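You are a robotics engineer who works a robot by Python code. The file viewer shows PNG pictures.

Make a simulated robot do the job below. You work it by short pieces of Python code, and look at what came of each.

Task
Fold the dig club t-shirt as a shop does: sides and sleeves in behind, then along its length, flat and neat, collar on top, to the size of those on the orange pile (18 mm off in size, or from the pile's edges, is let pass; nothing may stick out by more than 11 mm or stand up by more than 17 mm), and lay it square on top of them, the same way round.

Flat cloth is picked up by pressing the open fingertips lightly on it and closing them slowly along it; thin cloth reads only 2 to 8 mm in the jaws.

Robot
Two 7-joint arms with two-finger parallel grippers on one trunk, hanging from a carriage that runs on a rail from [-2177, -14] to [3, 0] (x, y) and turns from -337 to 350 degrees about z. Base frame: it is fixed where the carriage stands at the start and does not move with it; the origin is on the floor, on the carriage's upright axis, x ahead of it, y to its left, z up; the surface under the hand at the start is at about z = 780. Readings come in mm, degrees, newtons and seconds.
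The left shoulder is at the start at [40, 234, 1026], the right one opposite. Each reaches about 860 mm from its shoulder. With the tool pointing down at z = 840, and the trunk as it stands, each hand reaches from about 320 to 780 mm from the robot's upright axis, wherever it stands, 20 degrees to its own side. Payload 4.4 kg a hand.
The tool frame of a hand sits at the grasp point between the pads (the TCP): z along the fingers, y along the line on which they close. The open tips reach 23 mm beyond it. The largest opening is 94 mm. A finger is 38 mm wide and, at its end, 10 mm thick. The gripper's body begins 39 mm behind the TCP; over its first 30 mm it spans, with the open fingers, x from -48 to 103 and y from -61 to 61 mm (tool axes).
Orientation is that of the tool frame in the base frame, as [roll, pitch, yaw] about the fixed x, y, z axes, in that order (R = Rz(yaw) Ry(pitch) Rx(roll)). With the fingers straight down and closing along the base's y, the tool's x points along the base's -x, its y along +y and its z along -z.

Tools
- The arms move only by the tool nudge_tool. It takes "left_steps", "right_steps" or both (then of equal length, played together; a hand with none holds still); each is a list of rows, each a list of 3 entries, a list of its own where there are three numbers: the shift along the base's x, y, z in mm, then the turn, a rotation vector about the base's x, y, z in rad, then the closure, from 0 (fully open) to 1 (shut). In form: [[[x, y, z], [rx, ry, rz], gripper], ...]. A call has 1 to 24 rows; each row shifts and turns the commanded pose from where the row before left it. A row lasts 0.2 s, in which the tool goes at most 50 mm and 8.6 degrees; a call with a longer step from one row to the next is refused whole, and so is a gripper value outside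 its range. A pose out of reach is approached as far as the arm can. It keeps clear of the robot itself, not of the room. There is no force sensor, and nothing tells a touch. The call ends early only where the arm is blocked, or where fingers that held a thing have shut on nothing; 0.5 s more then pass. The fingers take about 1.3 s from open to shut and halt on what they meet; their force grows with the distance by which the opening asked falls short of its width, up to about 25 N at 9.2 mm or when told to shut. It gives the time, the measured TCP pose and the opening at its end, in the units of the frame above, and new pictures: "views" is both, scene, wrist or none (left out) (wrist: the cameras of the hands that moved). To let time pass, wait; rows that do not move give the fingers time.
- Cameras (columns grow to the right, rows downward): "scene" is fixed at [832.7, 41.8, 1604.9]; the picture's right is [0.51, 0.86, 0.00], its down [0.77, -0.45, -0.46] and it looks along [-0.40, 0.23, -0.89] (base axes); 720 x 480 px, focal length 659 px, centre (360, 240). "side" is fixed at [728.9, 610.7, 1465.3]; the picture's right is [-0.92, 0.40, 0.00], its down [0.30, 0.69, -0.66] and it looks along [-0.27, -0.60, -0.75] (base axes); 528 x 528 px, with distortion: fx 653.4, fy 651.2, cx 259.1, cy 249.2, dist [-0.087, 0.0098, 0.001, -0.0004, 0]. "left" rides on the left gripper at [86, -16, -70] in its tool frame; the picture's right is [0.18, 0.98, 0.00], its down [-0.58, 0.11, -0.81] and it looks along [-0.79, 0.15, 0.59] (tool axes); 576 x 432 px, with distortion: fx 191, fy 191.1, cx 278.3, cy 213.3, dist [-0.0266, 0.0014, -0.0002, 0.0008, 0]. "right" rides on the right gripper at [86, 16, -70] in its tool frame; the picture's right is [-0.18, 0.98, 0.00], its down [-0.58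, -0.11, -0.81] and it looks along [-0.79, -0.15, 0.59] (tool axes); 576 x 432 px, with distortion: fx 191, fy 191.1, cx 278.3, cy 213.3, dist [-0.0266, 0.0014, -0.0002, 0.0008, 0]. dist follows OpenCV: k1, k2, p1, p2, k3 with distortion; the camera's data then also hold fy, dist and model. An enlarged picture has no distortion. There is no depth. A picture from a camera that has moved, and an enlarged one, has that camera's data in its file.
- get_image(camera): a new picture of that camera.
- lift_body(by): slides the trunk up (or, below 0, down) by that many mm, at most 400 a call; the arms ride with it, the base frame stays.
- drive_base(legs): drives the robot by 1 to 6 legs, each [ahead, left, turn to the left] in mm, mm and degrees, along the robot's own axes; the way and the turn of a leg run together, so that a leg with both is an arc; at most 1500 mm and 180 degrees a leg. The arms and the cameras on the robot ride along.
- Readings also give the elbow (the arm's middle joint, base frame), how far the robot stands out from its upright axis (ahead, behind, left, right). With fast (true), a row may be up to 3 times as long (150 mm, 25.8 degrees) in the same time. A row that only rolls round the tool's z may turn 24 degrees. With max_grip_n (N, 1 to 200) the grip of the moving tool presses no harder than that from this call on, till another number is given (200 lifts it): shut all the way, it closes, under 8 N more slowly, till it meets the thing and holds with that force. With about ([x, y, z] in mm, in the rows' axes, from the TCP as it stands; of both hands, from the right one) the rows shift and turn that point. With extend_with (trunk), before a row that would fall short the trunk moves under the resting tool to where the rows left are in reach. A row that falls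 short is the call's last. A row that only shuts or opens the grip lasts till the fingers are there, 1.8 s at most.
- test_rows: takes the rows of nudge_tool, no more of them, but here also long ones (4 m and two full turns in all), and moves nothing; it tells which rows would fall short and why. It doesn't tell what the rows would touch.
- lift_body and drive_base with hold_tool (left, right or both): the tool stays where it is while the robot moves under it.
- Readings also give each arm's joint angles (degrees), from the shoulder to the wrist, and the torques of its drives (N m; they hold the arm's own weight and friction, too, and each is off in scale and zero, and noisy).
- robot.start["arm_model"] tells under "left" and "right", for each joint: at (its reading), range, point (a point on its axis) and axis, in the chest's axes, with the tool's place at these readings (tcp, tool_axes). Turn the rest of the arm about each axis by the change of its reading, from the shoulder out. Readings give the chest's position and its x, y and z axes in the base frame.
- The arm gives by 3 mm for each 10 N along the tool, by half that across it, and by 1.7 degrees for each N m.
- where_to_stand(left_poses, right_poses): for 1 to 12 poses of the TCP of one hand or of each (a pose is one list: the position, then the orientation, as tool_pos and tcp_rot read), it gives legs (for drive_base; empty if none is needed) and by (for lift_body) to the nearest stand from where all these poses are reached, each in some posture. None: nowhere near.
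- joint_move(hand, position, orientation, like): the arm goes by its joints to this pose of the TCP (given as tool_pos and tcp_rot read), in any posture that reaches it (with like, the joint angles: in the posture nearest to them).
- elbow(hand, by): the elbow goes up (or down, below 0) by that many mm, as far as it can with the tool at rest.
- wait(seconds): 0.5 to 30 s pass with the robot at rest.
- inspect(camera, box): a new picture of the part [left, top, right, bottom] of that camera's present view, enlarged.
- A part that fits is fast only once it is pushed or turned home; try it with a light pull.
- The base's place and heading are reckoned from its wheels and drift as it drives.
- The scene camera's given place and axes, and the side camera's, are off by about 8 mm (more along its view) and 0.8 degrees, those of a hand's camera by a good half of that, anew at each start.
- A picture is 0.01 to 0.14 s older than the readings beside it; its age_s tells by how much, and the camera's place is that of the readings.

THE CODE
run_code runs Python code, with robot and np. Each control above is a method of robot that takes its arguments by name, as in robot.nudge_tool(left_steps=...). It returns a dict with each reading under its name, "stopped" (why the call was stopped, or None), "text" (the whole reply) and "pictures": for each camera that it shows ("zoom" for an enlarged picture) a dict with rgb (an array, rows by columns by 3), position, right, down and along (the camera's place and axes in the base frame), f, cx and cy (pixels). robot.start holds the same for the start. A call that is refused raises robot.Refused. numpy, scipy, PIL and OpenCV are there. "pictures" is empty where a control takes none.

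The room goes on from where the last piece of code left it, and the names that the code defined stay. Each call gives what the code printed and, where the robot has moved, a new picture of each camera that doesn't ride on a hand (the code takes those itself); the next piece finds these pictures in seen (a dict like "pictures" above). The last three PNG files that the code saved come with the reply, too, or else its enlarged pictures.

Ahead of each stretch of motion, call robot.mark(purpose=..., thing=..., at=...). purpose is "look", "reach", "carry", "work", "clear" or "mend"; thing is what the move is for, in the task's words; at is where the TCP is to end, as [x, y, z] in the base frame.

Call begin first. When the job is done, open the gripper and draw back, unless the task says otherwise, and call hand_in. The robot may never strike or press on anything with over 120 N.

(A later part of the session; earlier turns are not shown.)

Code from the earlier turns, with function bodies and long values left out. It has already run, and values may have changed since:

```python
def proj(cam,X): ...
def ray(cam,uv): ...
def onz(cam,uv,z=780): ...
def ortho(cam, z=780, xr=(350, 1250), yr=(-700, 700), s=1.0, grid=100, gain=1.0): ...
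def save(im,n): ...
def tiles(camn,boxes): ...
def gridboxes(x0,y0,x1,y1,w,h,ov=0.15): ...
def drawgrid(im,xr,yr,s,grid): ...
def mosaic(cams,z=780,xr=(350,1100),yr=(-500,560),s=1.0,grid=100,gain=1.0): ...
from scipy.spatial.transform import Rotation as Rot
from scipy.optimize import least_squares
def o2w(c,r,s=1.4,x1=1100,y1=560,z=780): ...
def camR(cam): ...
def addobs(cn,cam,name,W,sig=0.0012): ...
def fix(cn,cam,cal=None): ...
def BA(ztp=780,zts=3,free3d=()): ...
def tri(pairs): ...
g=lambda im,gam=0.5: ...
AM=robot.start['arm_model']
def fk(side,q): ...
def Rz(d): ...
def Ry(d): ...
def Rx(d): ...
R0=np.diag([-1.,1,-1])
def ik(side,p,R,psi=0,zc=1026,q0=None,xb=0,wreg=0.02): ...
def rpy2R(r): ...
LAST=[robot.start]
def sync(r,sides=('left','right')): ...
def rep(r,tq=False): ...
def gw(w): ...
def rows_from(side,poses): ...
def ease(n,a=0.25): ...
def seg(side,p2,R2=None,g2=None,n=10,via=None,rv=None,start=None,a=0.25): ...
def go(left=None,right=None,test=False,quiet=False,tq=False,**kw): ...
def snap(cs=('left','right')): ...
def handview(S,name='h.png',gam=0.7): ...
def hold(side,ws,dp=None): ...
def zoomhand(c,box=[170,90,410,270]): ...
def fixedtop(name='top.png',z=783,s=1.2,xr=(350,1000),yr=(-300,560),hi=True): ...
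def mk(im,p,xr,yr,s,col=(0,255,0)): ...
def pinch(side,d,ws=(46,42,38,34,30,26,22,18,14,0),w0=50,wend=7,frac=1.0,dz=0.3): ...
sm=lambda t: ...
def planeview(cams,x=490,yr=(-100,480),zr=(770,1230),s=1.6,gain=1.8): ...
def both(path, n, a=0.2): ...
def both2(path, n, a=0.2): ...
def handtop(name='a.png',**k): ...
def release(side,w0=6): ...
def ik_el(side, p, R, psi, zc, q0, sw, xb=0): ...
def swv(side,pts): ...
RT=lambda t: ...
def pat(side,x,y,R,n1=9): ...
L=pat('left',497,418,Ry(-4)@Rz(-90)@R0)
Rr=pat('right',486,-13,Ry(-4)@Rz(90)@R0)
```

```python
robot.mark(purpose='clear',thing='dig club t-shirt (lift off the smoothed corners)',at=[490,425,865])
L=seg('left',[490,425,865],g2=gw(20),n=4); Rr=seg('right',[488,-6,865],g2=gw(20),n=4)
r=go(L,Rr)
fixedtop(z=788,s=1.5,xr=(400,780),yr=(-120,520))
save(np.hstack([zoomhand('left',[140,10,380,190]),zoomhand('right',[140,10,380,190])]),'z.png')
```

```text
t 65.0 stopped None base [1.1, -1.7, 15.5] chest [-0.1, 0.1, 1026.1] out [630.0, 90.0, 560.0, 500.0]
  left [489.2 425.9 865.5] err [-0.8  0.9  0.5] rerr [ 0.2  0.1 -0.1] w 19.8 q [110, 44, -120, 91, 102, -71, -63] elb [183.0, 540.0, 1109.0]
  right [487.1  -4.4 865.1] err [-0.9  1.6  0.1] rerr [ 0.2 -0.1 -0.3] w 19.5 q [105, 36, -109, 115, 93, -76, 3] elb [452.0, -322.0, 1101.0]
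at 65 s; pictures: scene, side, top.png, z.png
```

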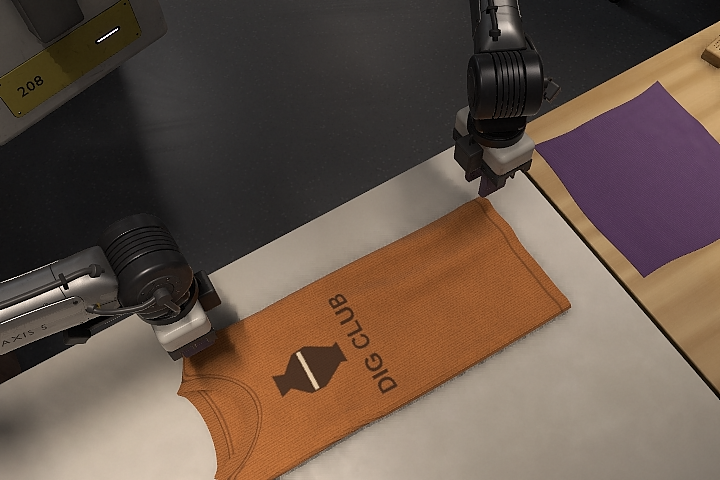

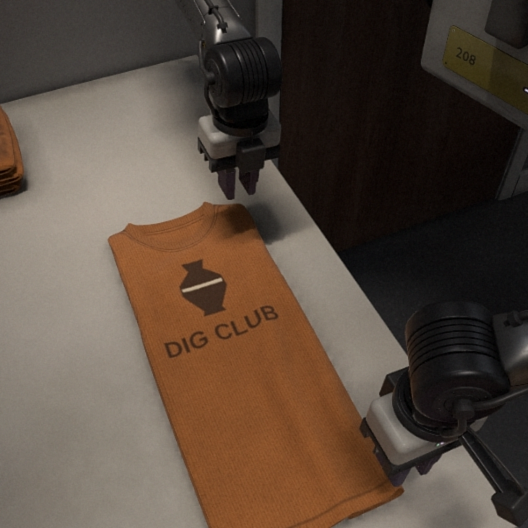

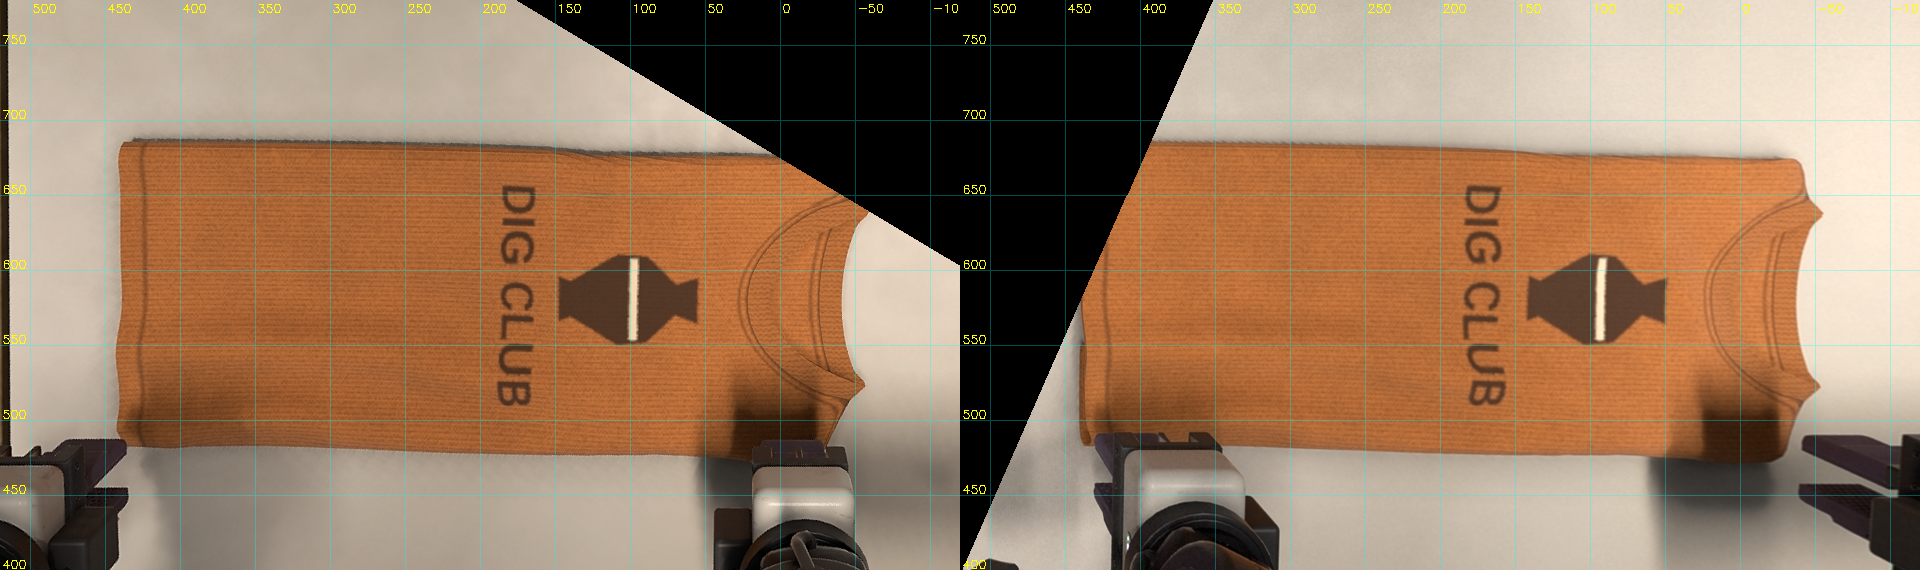

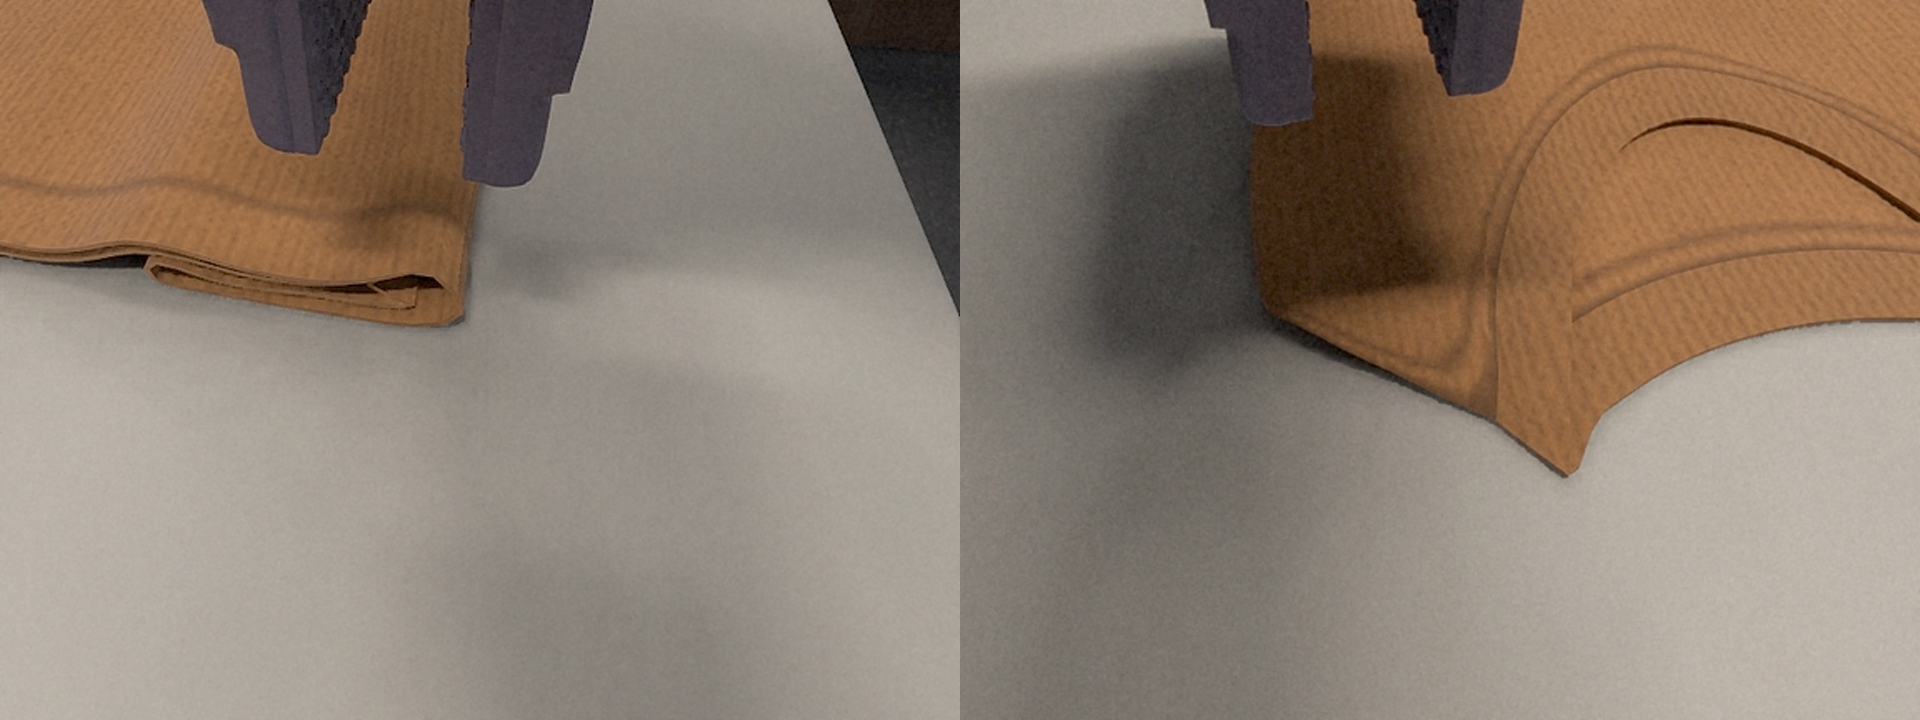

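```python
for psi in (38,46):
  for zc in (1230,1300):
    for sw in (-40,-70):
        print('psi',psi,'zc',zc,'sw',sw); q=[60,50,-30,30,20,-35,-20]
        for p,t in [((980,-285,1075),52),((880,-285,965),54),((768,-285,853),60)]:
            q,e,pts,s_=ik_el('right',p,RT(t),psi,zc,q,sw); print('   ',q.round(0),round(e,1),pts[3].round(0),round(s_))
print('pinch and carry')
for psi in (42,):
    q=[100,40,-100,90,90,-80,60]
    for p,R,zc,sw in [((580,201,805),R0,1026,15),((580,201,1095),R0,1300,15),((740,50,1095),Ry(-10)@Rz(45)@R0,1300,10),((850,-150,1095),RT(25),1300,-10),((900,-285,1095),RT(40),1300,-30)]:
        q,e,pts,s_=ik_el('right',p,R,psi,zc,q,sw); print('   ',q.round(0),round(e,1),pts[3].round(0),round(s_))
```

```text
psi 38 zc 1230 sw -40
    [ 63.  57. -29.  32.  47. -45. -86.] 0.0 [ 526. -276. 1158.] -40
    [ 14.  54.  10.  70.  31. -47. -68.] 0.0 [ 430. -351. 1030.] -40
    [-10.  40.  23.  86.  13. -36. -58.] 0.0 [ 312. -369.  949.] -40
psi 38 zc 1230 sw -70
    [ 60.  50.   2.  32.  25. -50. -96.] 0.0 [ 529. -248. 1138.] -70
    [ 22.  39.  29.  70.  20. -55. -89.] 0.0 [ 432. -277.  981.] -70
    [  1.  23.  40.  86.  18. -42. -91.] 0.0 [ 303. -272.  895.] -70
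psi 38 zc 1300 sw -40
    [ 61.  53. -28.  22.  51. -35. -93.] 0.0 [ 529. -253. 1211.] -40
    [ 15.  50.   7.  62.  29. -38. -70.] 0.0 [ 426. -333. 1080.] -40
    [ -7.  37.  18.  75.   7. -26. -55.] 0.0 [ 314. -347. 1005.] -40
psi 38 zc 1300 sw -70
    [  59.   48.    3.   22.   28.  -39. -100.] 0.0 [ 530. -238. 1200.] -70
    [ 21.  37.  29.  62.  20. -45. -92.] 0.0 [ 423. -267. 1038.] -70
    [  2.  22.  38.  75.  20. -31. -95.] 0.0 [ 303. -261.  961.] -70
psi 46 zc 1230 sw -40
    [ 41.  67.  -6.  43.  46. -48. -84.] 0.0 [ 527. -287. 1138.] -40
    [ -5.  54.  31.  74.  32. -48. -70.] 0.0 [ 429. -344. 1023.] -40
    [-21.  35.  38.  89.  17. -35. -63.] 0.0 [ 308. -353.  945.] -40
psi 46 zc 1230 sw -70
    [ 43.  57.  20.  43.  26. -55. -96.] 0.0 [ 534. -246. 1109.] -70
    [ 11.  41.  45.  74.  22. -57. -92.] 0.0 [ 435. -265.  971.] -70
    [ -5.  21.  53.  89.  22. -43. -96.] 0.0 [ 305. -252.  890.] -70
psi 46 zc 1300 sw -40
    [ 37.  63.  -5.  37.  47. -40. -87.] 0.0 [ 526. -272. 1183.] -40
    [ -2.  51.  26.  66.  31. -39. -72.] 0.0 [ 425. -327. 1072.] -40
    [-17.  33.  33.  78.  12. -25. -61.] 0.0 [ 311. -331. 1002.] -40
psi 46 zc 1300 sw -70
    [ 40.  55.  22.  36.  27. -46. -99.] 0.0 [ 529. -238. 1160.] -70
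    [ 10.  38.  44.  66.  23. -47. -95.] 0.0 [ 425. -255. 1027.] -70
    [  -4.   20.   51.   78.   26.  -32. -102.] 0.0 [ 304. -242.  957.] -70
pinch and carry
    [  97.   41. -110.   93.   95.  -74.   92.] 0.0 [ 560. -114. 1052.] 15
    [  99.   41. -110.   93.   96.  -75.   92.] 0.0 [ 559. -116. 1336.] 15
    [  95.   59. -105.   84.   84.  -76.   23.] 0.0 [ 553. -230. 1311.] 10
    [ 52.  73. -49.  74.  63. -73. -49.] 0.0 [ 509. -330. 1236.] -10
    [ 21.  68.   1.  63.  49. -62. -71.] 0.0 [ 478. -351. 1179.] -30
at 65 s; pictures: none, as the robot has not moved
```

```python
robot.mark(purpose='reach',thing='dig club t-shirt (middle of its length)',at=[580,201,803])
r=robot.drive_base(legs=[[0,0,27]]); sync(r); rep(r)
L=seg('left',[395,405,925],Rz(-62)@Ry(-20)@R0,0.,n=17)
Rr=seg('right',[580,201,826],Rz(-1.3)@R0,gw(56),n=17,via=[540,215,880],a=0.12)
go(L,Rr,test=True)
```

```text
t 66.9 stopped None base [1.5, 2.9, 42.0] chest [0.4, -0.4, 1026.2] out [630.0, 90.0, 560.0, 500.0]
  left [245.5 600.  865.2] err [0. 0. 0.] rerr [0. 0. 0.] w 19.8 q [110, 44, -120, 91, 102, -71, -63] elb [-80.0, 564.0, 1109.0]
  right [437.5 215.5 865. ] err [0. 0. 0.] rerr [0. 0. 0.] w 19.5 q [105, 36, -109, 115, 93, -76, 3] elb [549.0, -84.0, 1101.0]
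max step [(np.float64(18.1), np.float64(1.5)), (np.float64(12.3), np.float64(7.6))]
every row is in reach
at 67 s; pictures: scene, side
```

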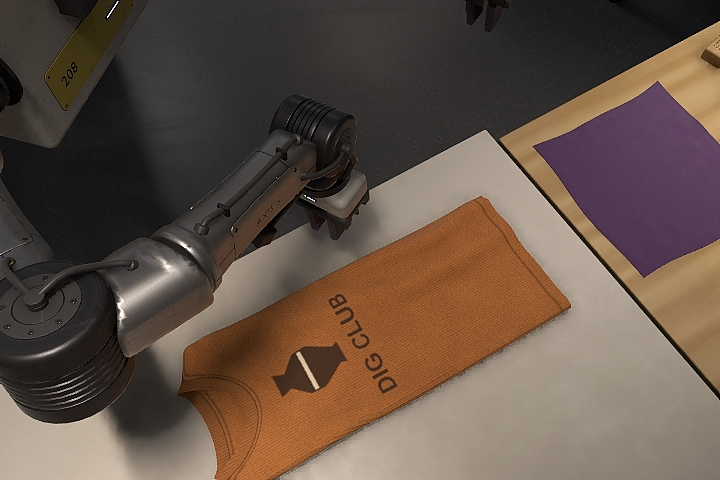

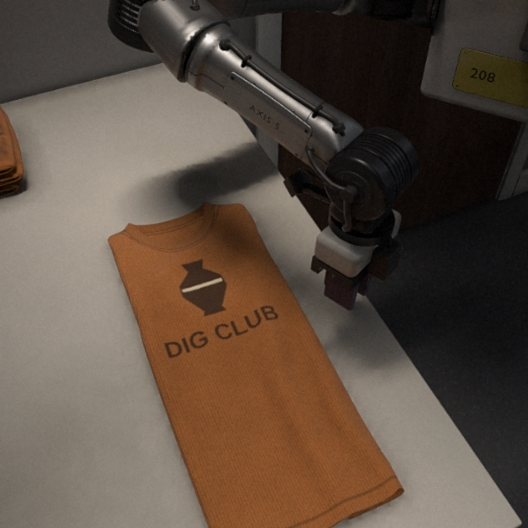

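```python
r=go(L,Rr,tq=True)
S=snap(); handview(S)
kw=dict(z=787,xr=(440,720),yr=(-90,480),s=2,grid=50,gain=1.7)
im=mosaic([fix('right',k) for k in tiles('right',gridboxes(0,0,576,250,192,144))],**kw); mk(im,(580,201),kw['xr'],kw['yr'],2)
im2=mosaic([fix('left',k) for k in tiles('left',gridboxes(0,0,576,250,192,144))],**kw); mk(im2,(580,201),kw['xr'],kw['yr'],2)
save(np.vstack([im,im2]),'a.png')
```

```text
t 70.8 stopped None base [1.4, 2.8, 42.0] chest [0.1, -0.1, 1026.1] out [640.0, 90.0, 430.0, 540.0]
  left [395.2 405.  925.4] err [0.2 0.  0.4] rerr [ 0.2  0.2 -0.2] w 94.1 q [106, 23, -106, 85, 120, -69, -49] elb [52.0, 519.0, 1115.0]
    tq [24.89, -0.02, 8.67, -2.13, 0.16, 0.11, -0.01]
  right [579.4 201.3 825.6] err [-0.6  0.3 -0.4] rerr [-0.1  0.   0.1] w 55.7 q [102, 41, -114, 93, 98, -74, 93] elb [558.0, -113.0, 1075.0]
    tq [21.63, -0.43, 8.5, -0.82, -0.27, 0.12, -0.28]
at 71 s; pictures: scene, side, h.png, a.png
```

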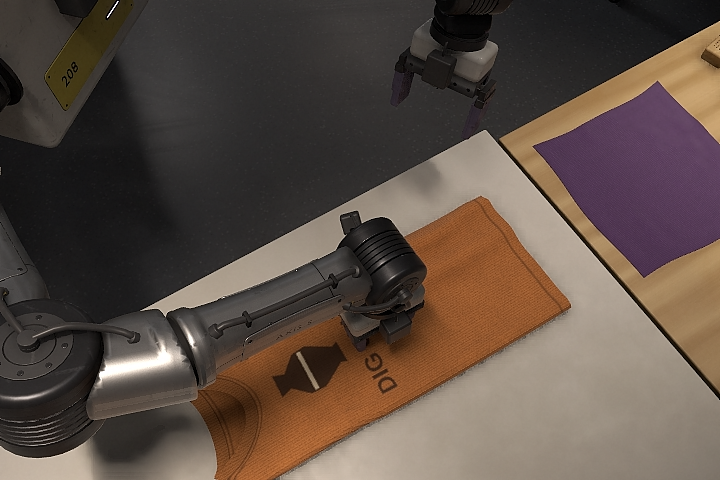

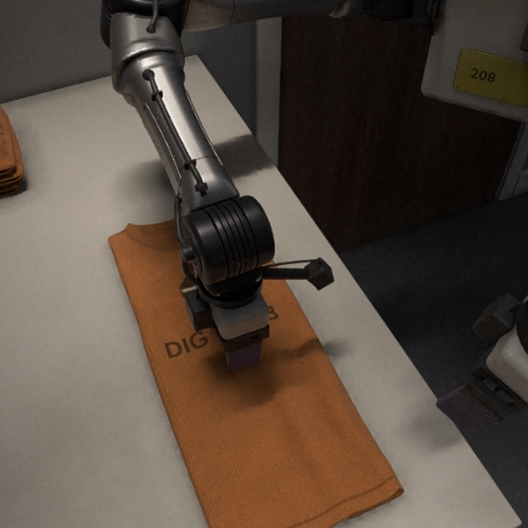

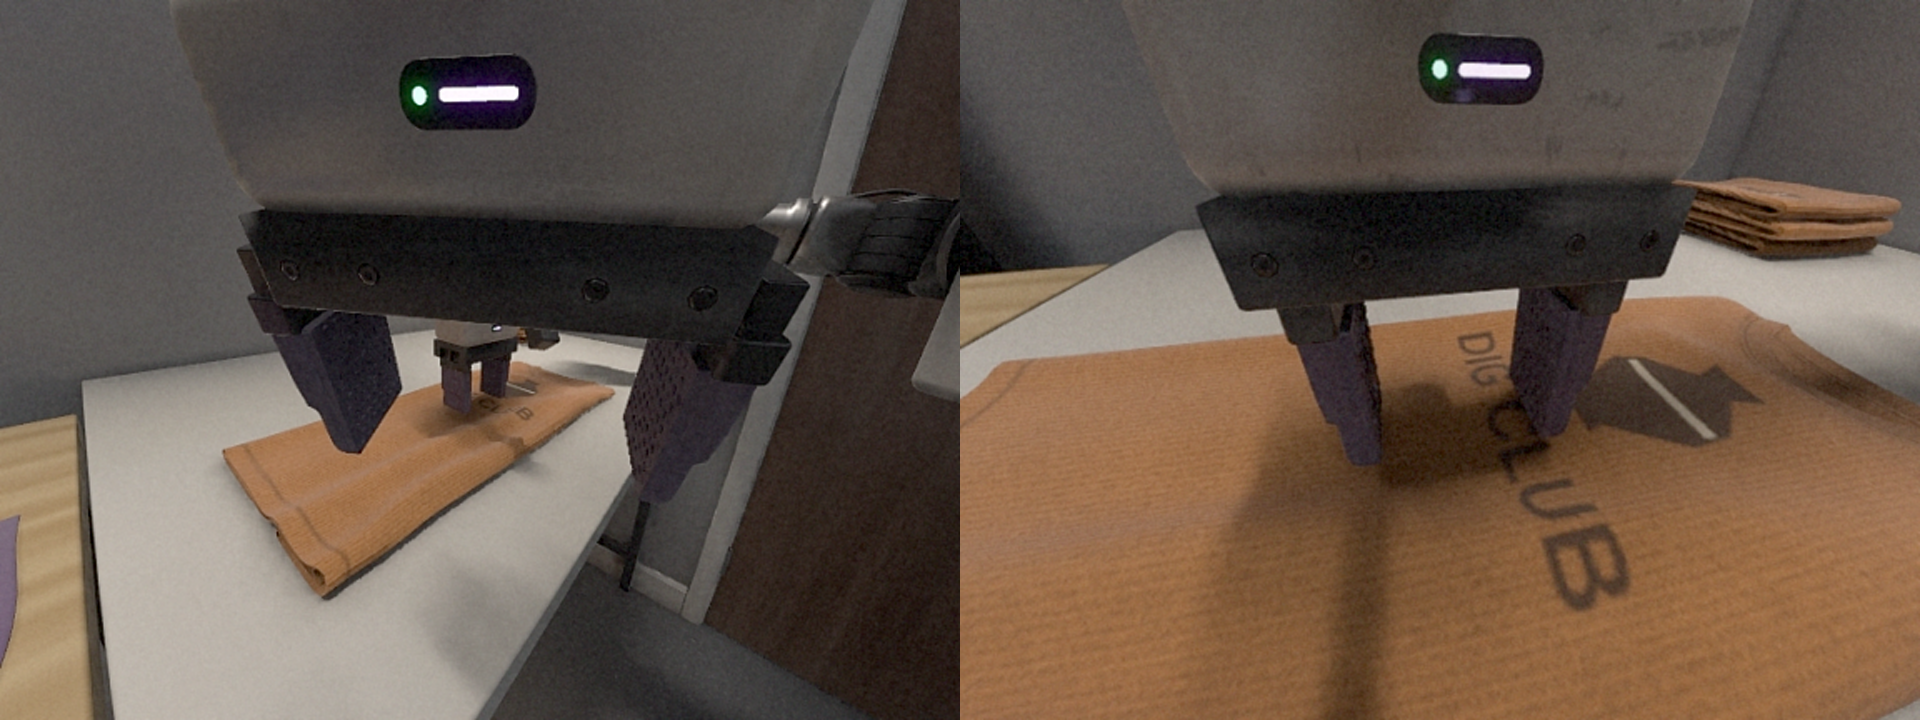

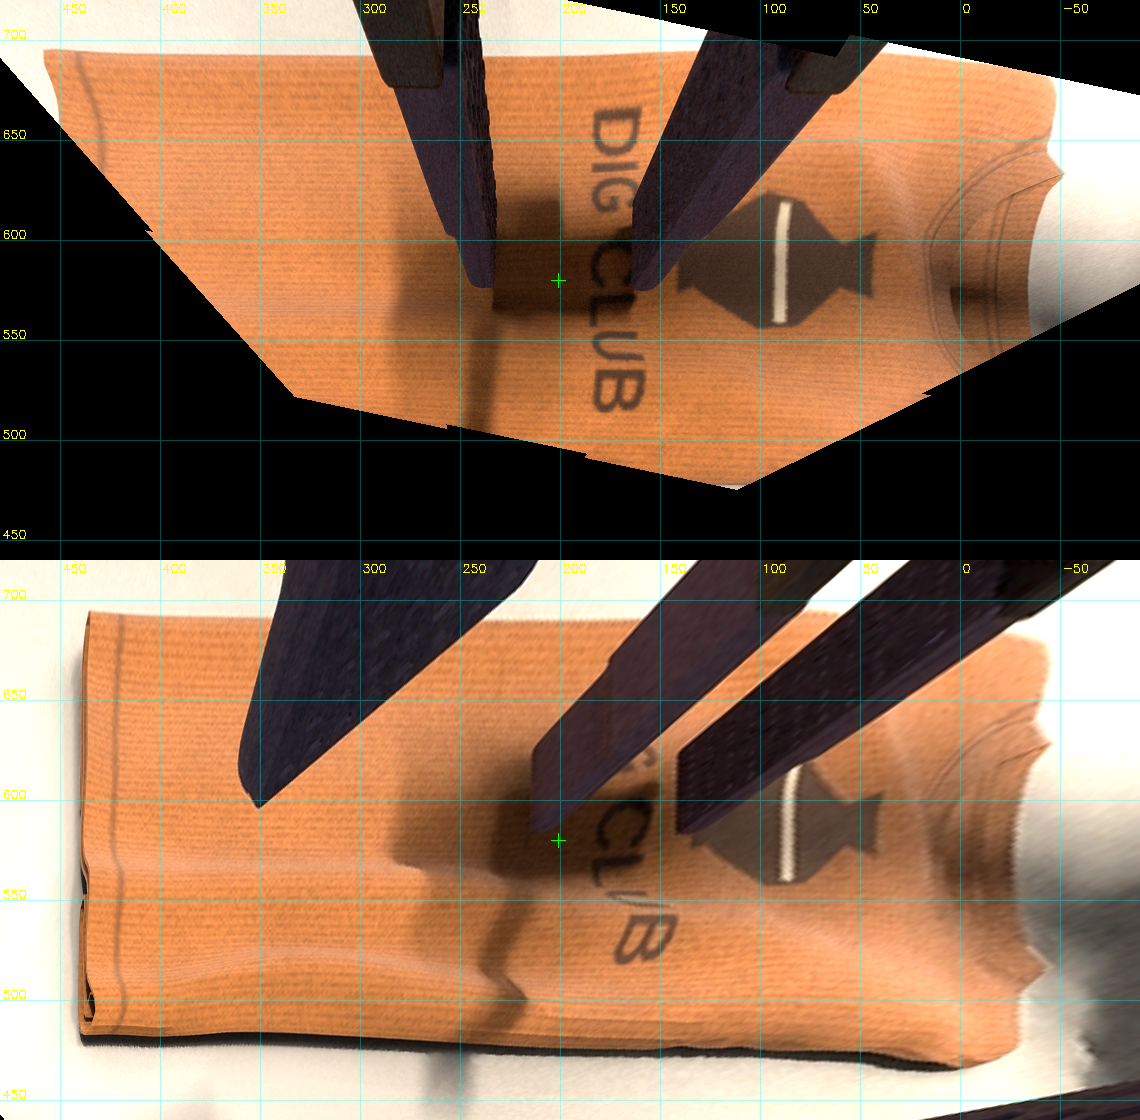

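```python
r=go(right=seg('right',[580,201,803],n=5),tq=True)
save(np.hstack([zoomhand('right',[150,60,430,270]),zoomhand('left',[230,160,350,250])]),'z.png')
```

```text
t 72.0 stopped None base [1.4, 2.8, 42.0] chest [0.3, -0.1, 1026.8] out [640.0, 90.0, 430.0, 540.0]
  left [394.8 405.4 925.6] err [-0.2  0.4  0.6] rerr [ 0.2  0.2 -0.1] w 94.1 q [106, 23, -106, 85, 120, -69, -49] elb [51.0, 520.0, 1115.0]
    tq [24.6, -0.27, 8.69, -2.76, 0.1, 0.27, 0.03]
  right [579.9 201.8 806.2] err [-0.1  0.8  3.2] rerr [-0.2 -0.1  0.2] w 55.8 q [100, 40, -115, 93, 97, -72, 93] elb [558.0, -108.0, 1068.0]
    tq [17.7, -1.17, 6.71, -1.58, -0.51, 0.35, -0.21]
at 72 s; pictures: scene, side, z.png
```

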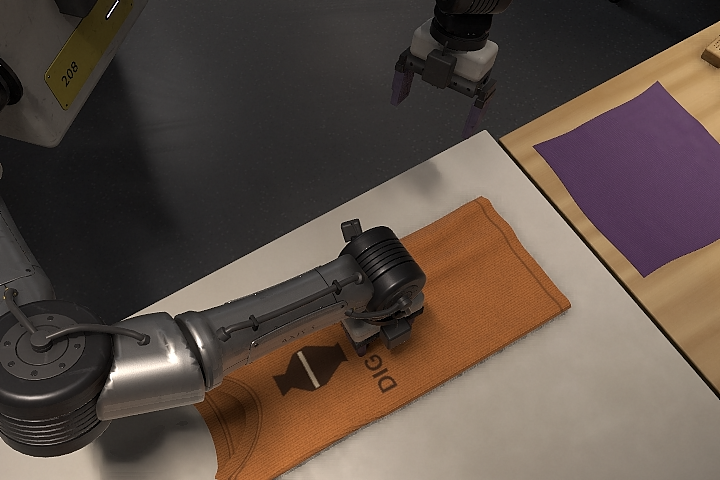

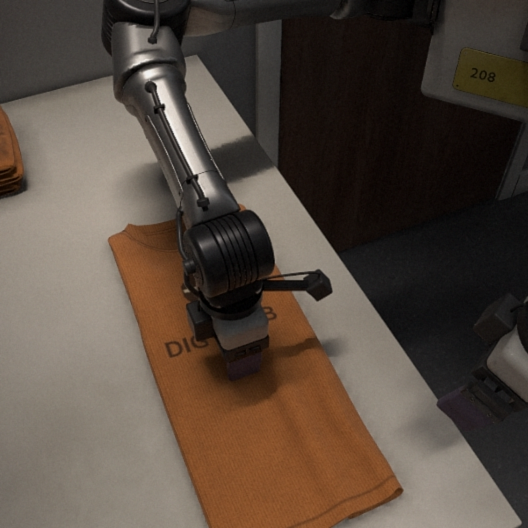

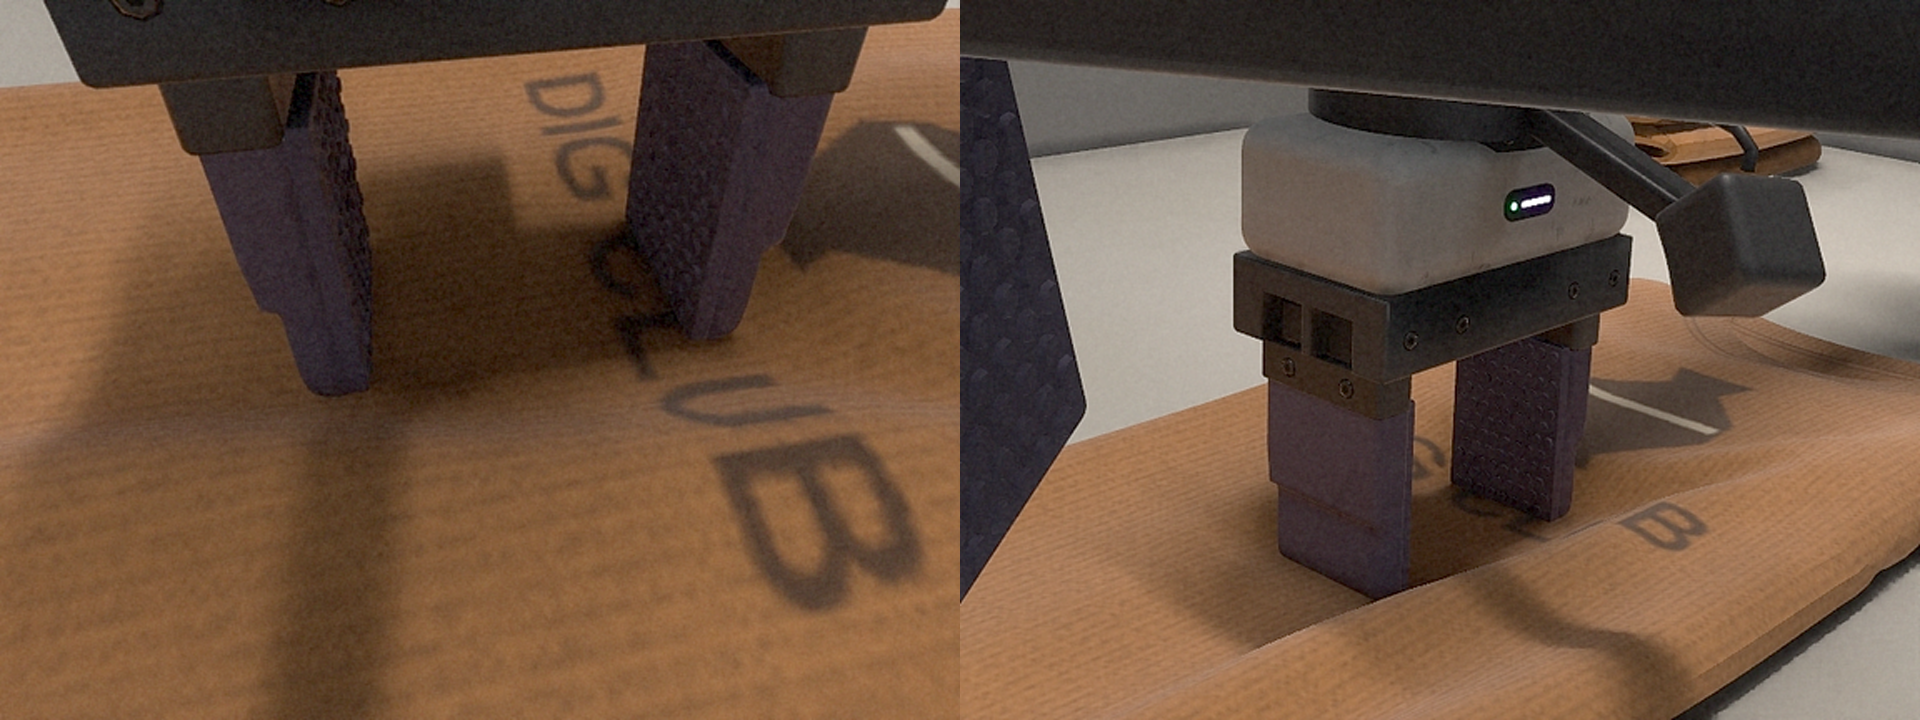

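```python
robot.mark(purpose='reach',thing='dig club t-shirt (pinch the middle)',at=[580,201,803])
r=go(right=hold('right',[50,44,38,32,26,20,14,0],dp=[0,0,0.5]),tq=True)
save(np.hstack([zoomhand('right',[130,20,450,260]),zoomhand('left',[210,130,390,265])]),'z.png')
fixedtop(z=790,s=1.5,xr=(400,780),yr=(-120,520))
```

```text
t 80.3 stopped None base [1.4, 2.8, 42.0] chest [0.3, -0.2, 1026.6] out [640.0, 90.0, 430.0, 540.0]
  left [394.8 405.3 925.5] err [-0.2  0.3  0.5] rerr [ 0.2  0.2 -0.1] w 94.1 q [106, 23, -106, 85, 120, -69, -49] elb [51.0, 520.0, 1115.0]
    tq [24.88, 0.01, 9.03, -2.06, 0.11, 0.18, 0.03]
  right [579.8 201.7 806. ] err [-0.2  0.7  2.5] rerr [-0.  -0.4  0.2] w 7.7 q [100, 40, -115, 93, 97, -72, 93] elb [558.0, -109.0, 1067.0]
    tq [19.26, -0.83, 7.43, -0.9, -0.08, 0.32, -0.25]
at 80 s; pictures: scene, side, z.png, top.png
```

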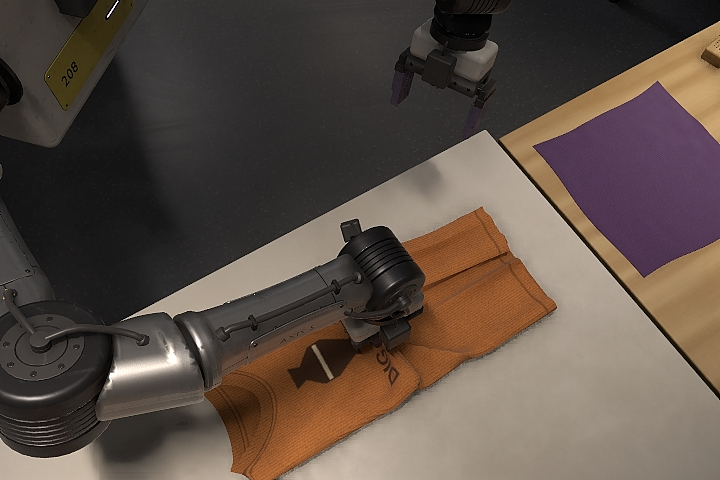

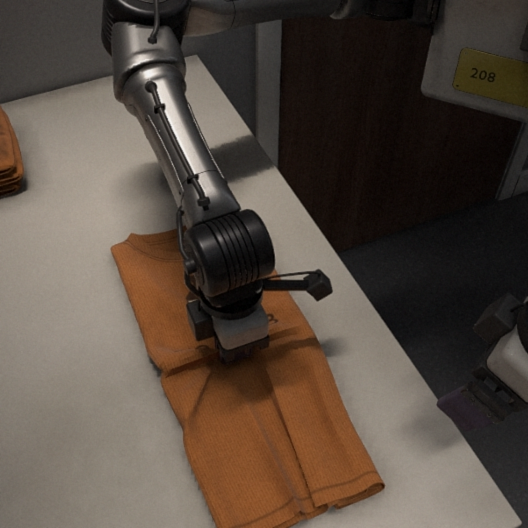

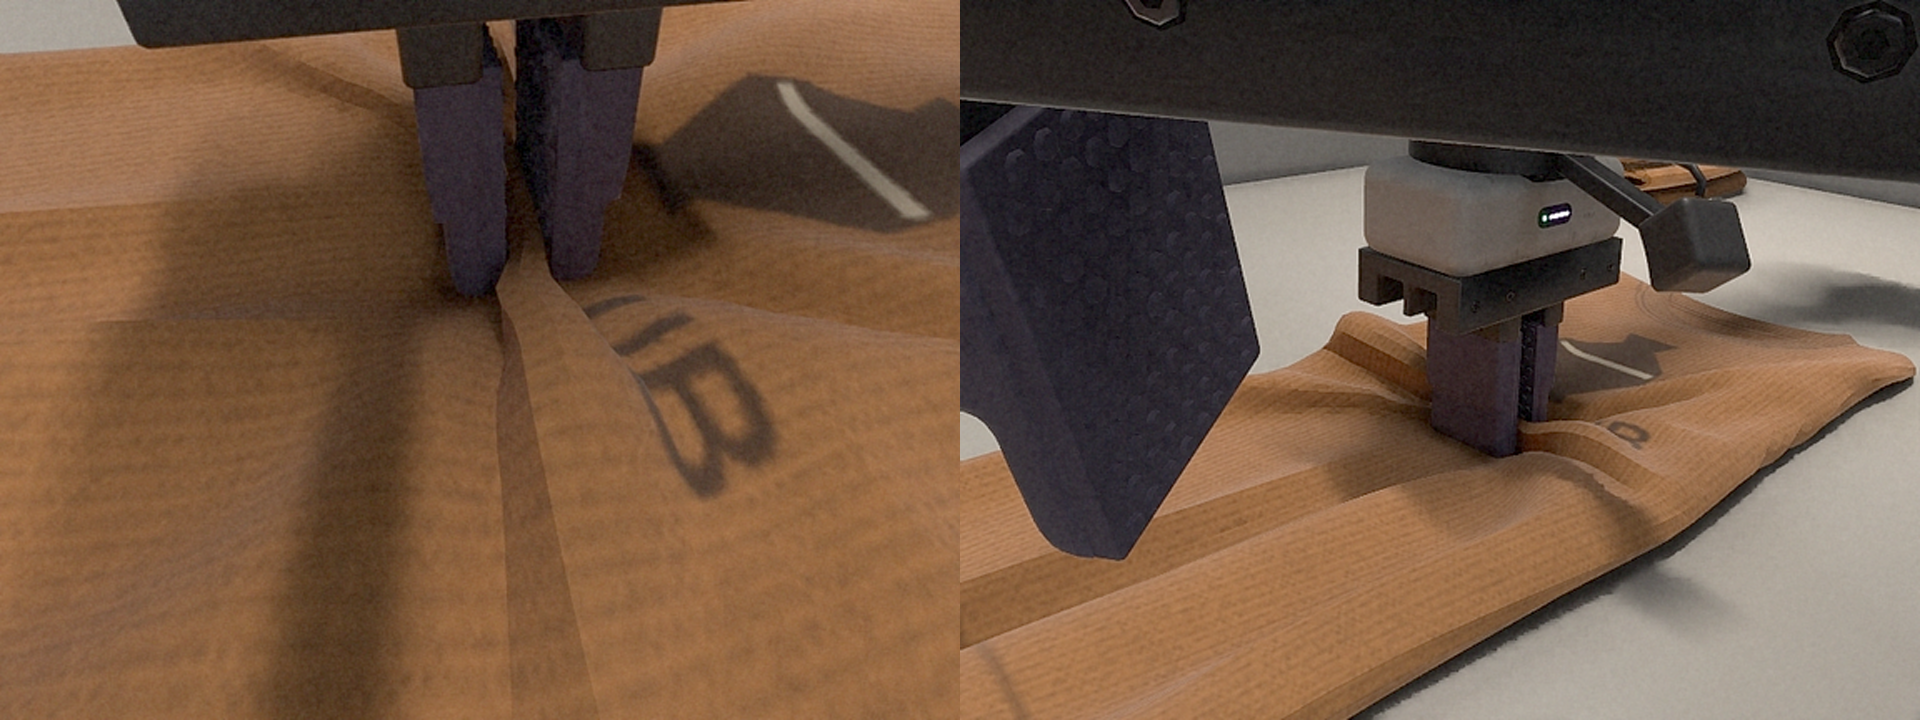

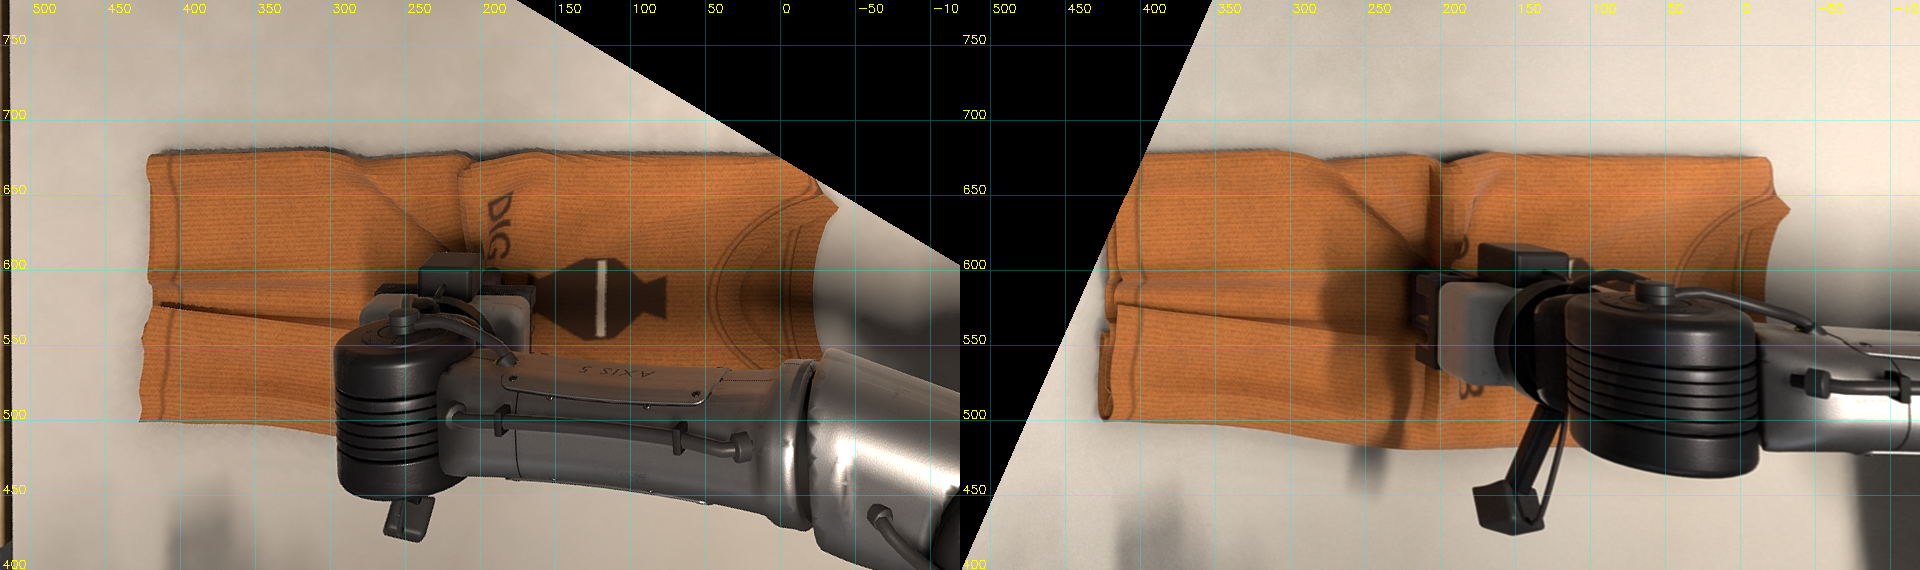

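```python
robot.mark(purpose='work',thing='dig club t-shirt (lift the middle so that it folds along its length)',at=[580,201,885])
r=go(right=seg('right',[580,201,885],n=8),tq=True)
save(np.hstack([zoomhand('right',[100,0,476,282]),zoomhand('left',[190,110,410,275])]),'z.png')
fixedtop(z=790,s=1.5,xr=(400,780),yr=(-120,520))
```

```text
t 82.3 stopped None base [1.4, 2.8, 42.0] chest [-0.1, -0.1, 1026.2] out [640.0, 90.0, 430.0, 540.0]
  left [394.3 405.5 925.4] err [-0.7  0.5  0.4] rerr [ 0.2  0.2 -0.1] w 94.1 q [106, 23, -106, 85, 120, -69, -49] elb [51.0, 520.0, 1115.0]
    tq [24.89, -0.5, 8.82, -2.36, 0.14, 0.15, 0.02]
  right [579.2 201.4 884.5] err [-0.8  0.4 -0.5] rerr [-0.  -0.2  0.2] w 6.6 q [107, 41, -113, 94, 102, -78, 92] elb [553.0, -119.0, 1105.0]
    tq [22.07, -1.59, 8.79, -1.93, -0.13, 0.02, -0.21]
at 82 s; pictures: scene, side, z.png, top.png
```

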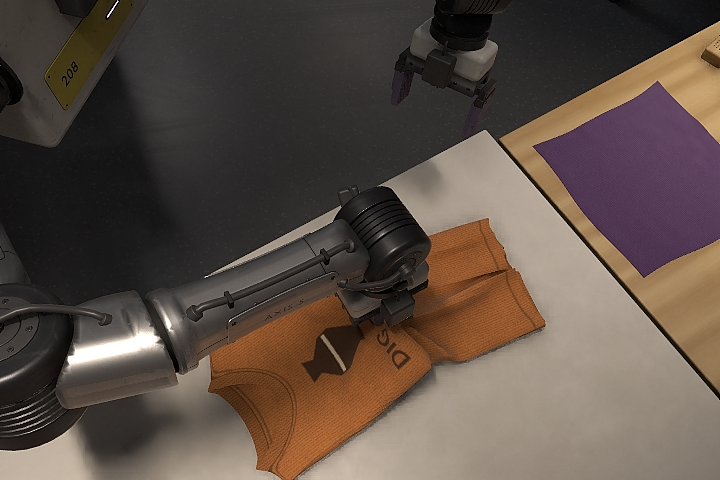

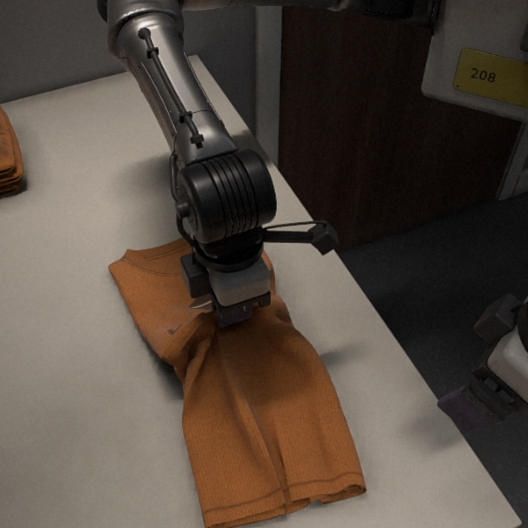

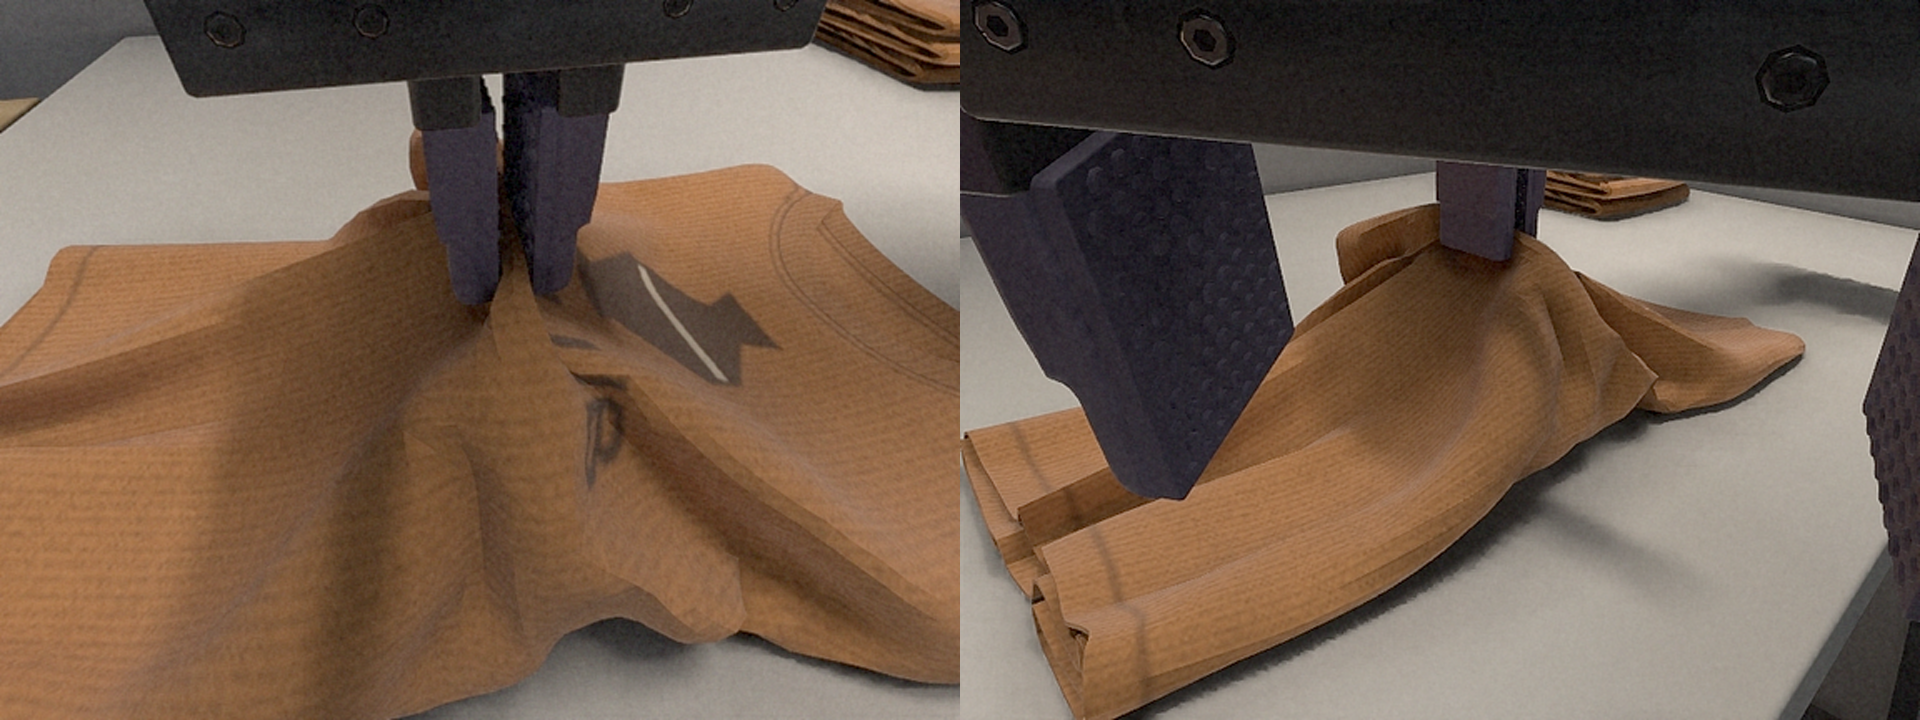

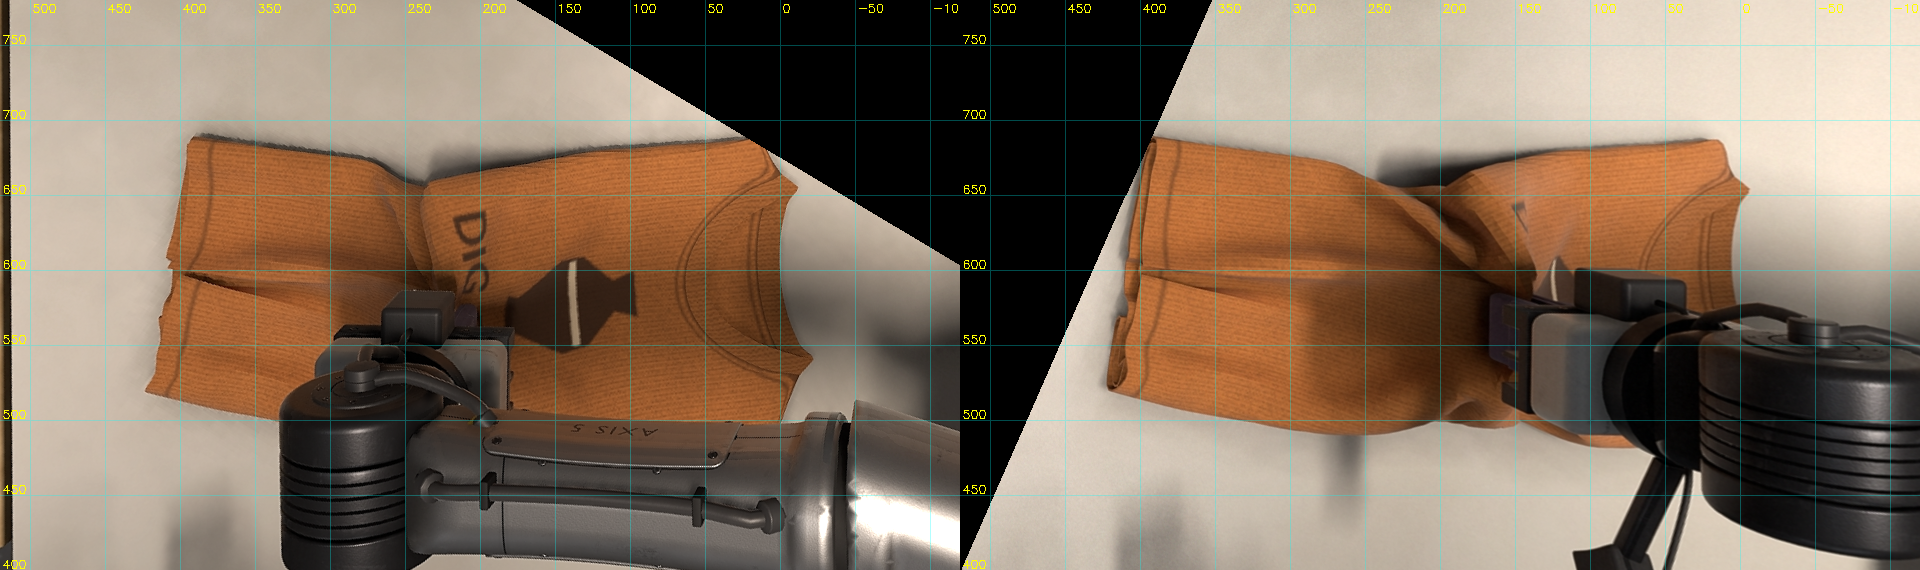

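```python
robot.mark(purpose='mend',thing='dig club t-shirt (set the ridge down to take it at both edges)',at=[580,201,828])
r=go(right=seg('right',[580,201,828],n=6))
save(np.hstack([zoomhand('right',[100,0,476,282]),zoomhand('left',[190,110,410,275])]),'z.png')
fixedtop(z=790,s=1.5,xr=(400,780),yr=(-120,520))
```

```text
t 83.8 stopped None base [1.4, 2.8, 42.0] chest [-0.1, -0.1, 1026.2] out [640.0, 90.0, 430.0, 540.0]
  left [394.3 405.5 925.4] err [-0.7  0.5  0.4] rerr [ 0.2  0.2 -0.1] w 94.1 q [106, 23, -106, 85, 120, -69, -49] elb [51.0, 520.0, 1115.0]
  right [578.9 201.8 828. ] err [-1.1  0.8  0. ] rerr [-0.1 -0.2  0.2] w 6.6 q [102, 41, -114, 94, 98, -74, 93] elb [557.0, -113.0, 1076.0]
at 84 s; pictures: scene, side, z.png, top.png
```

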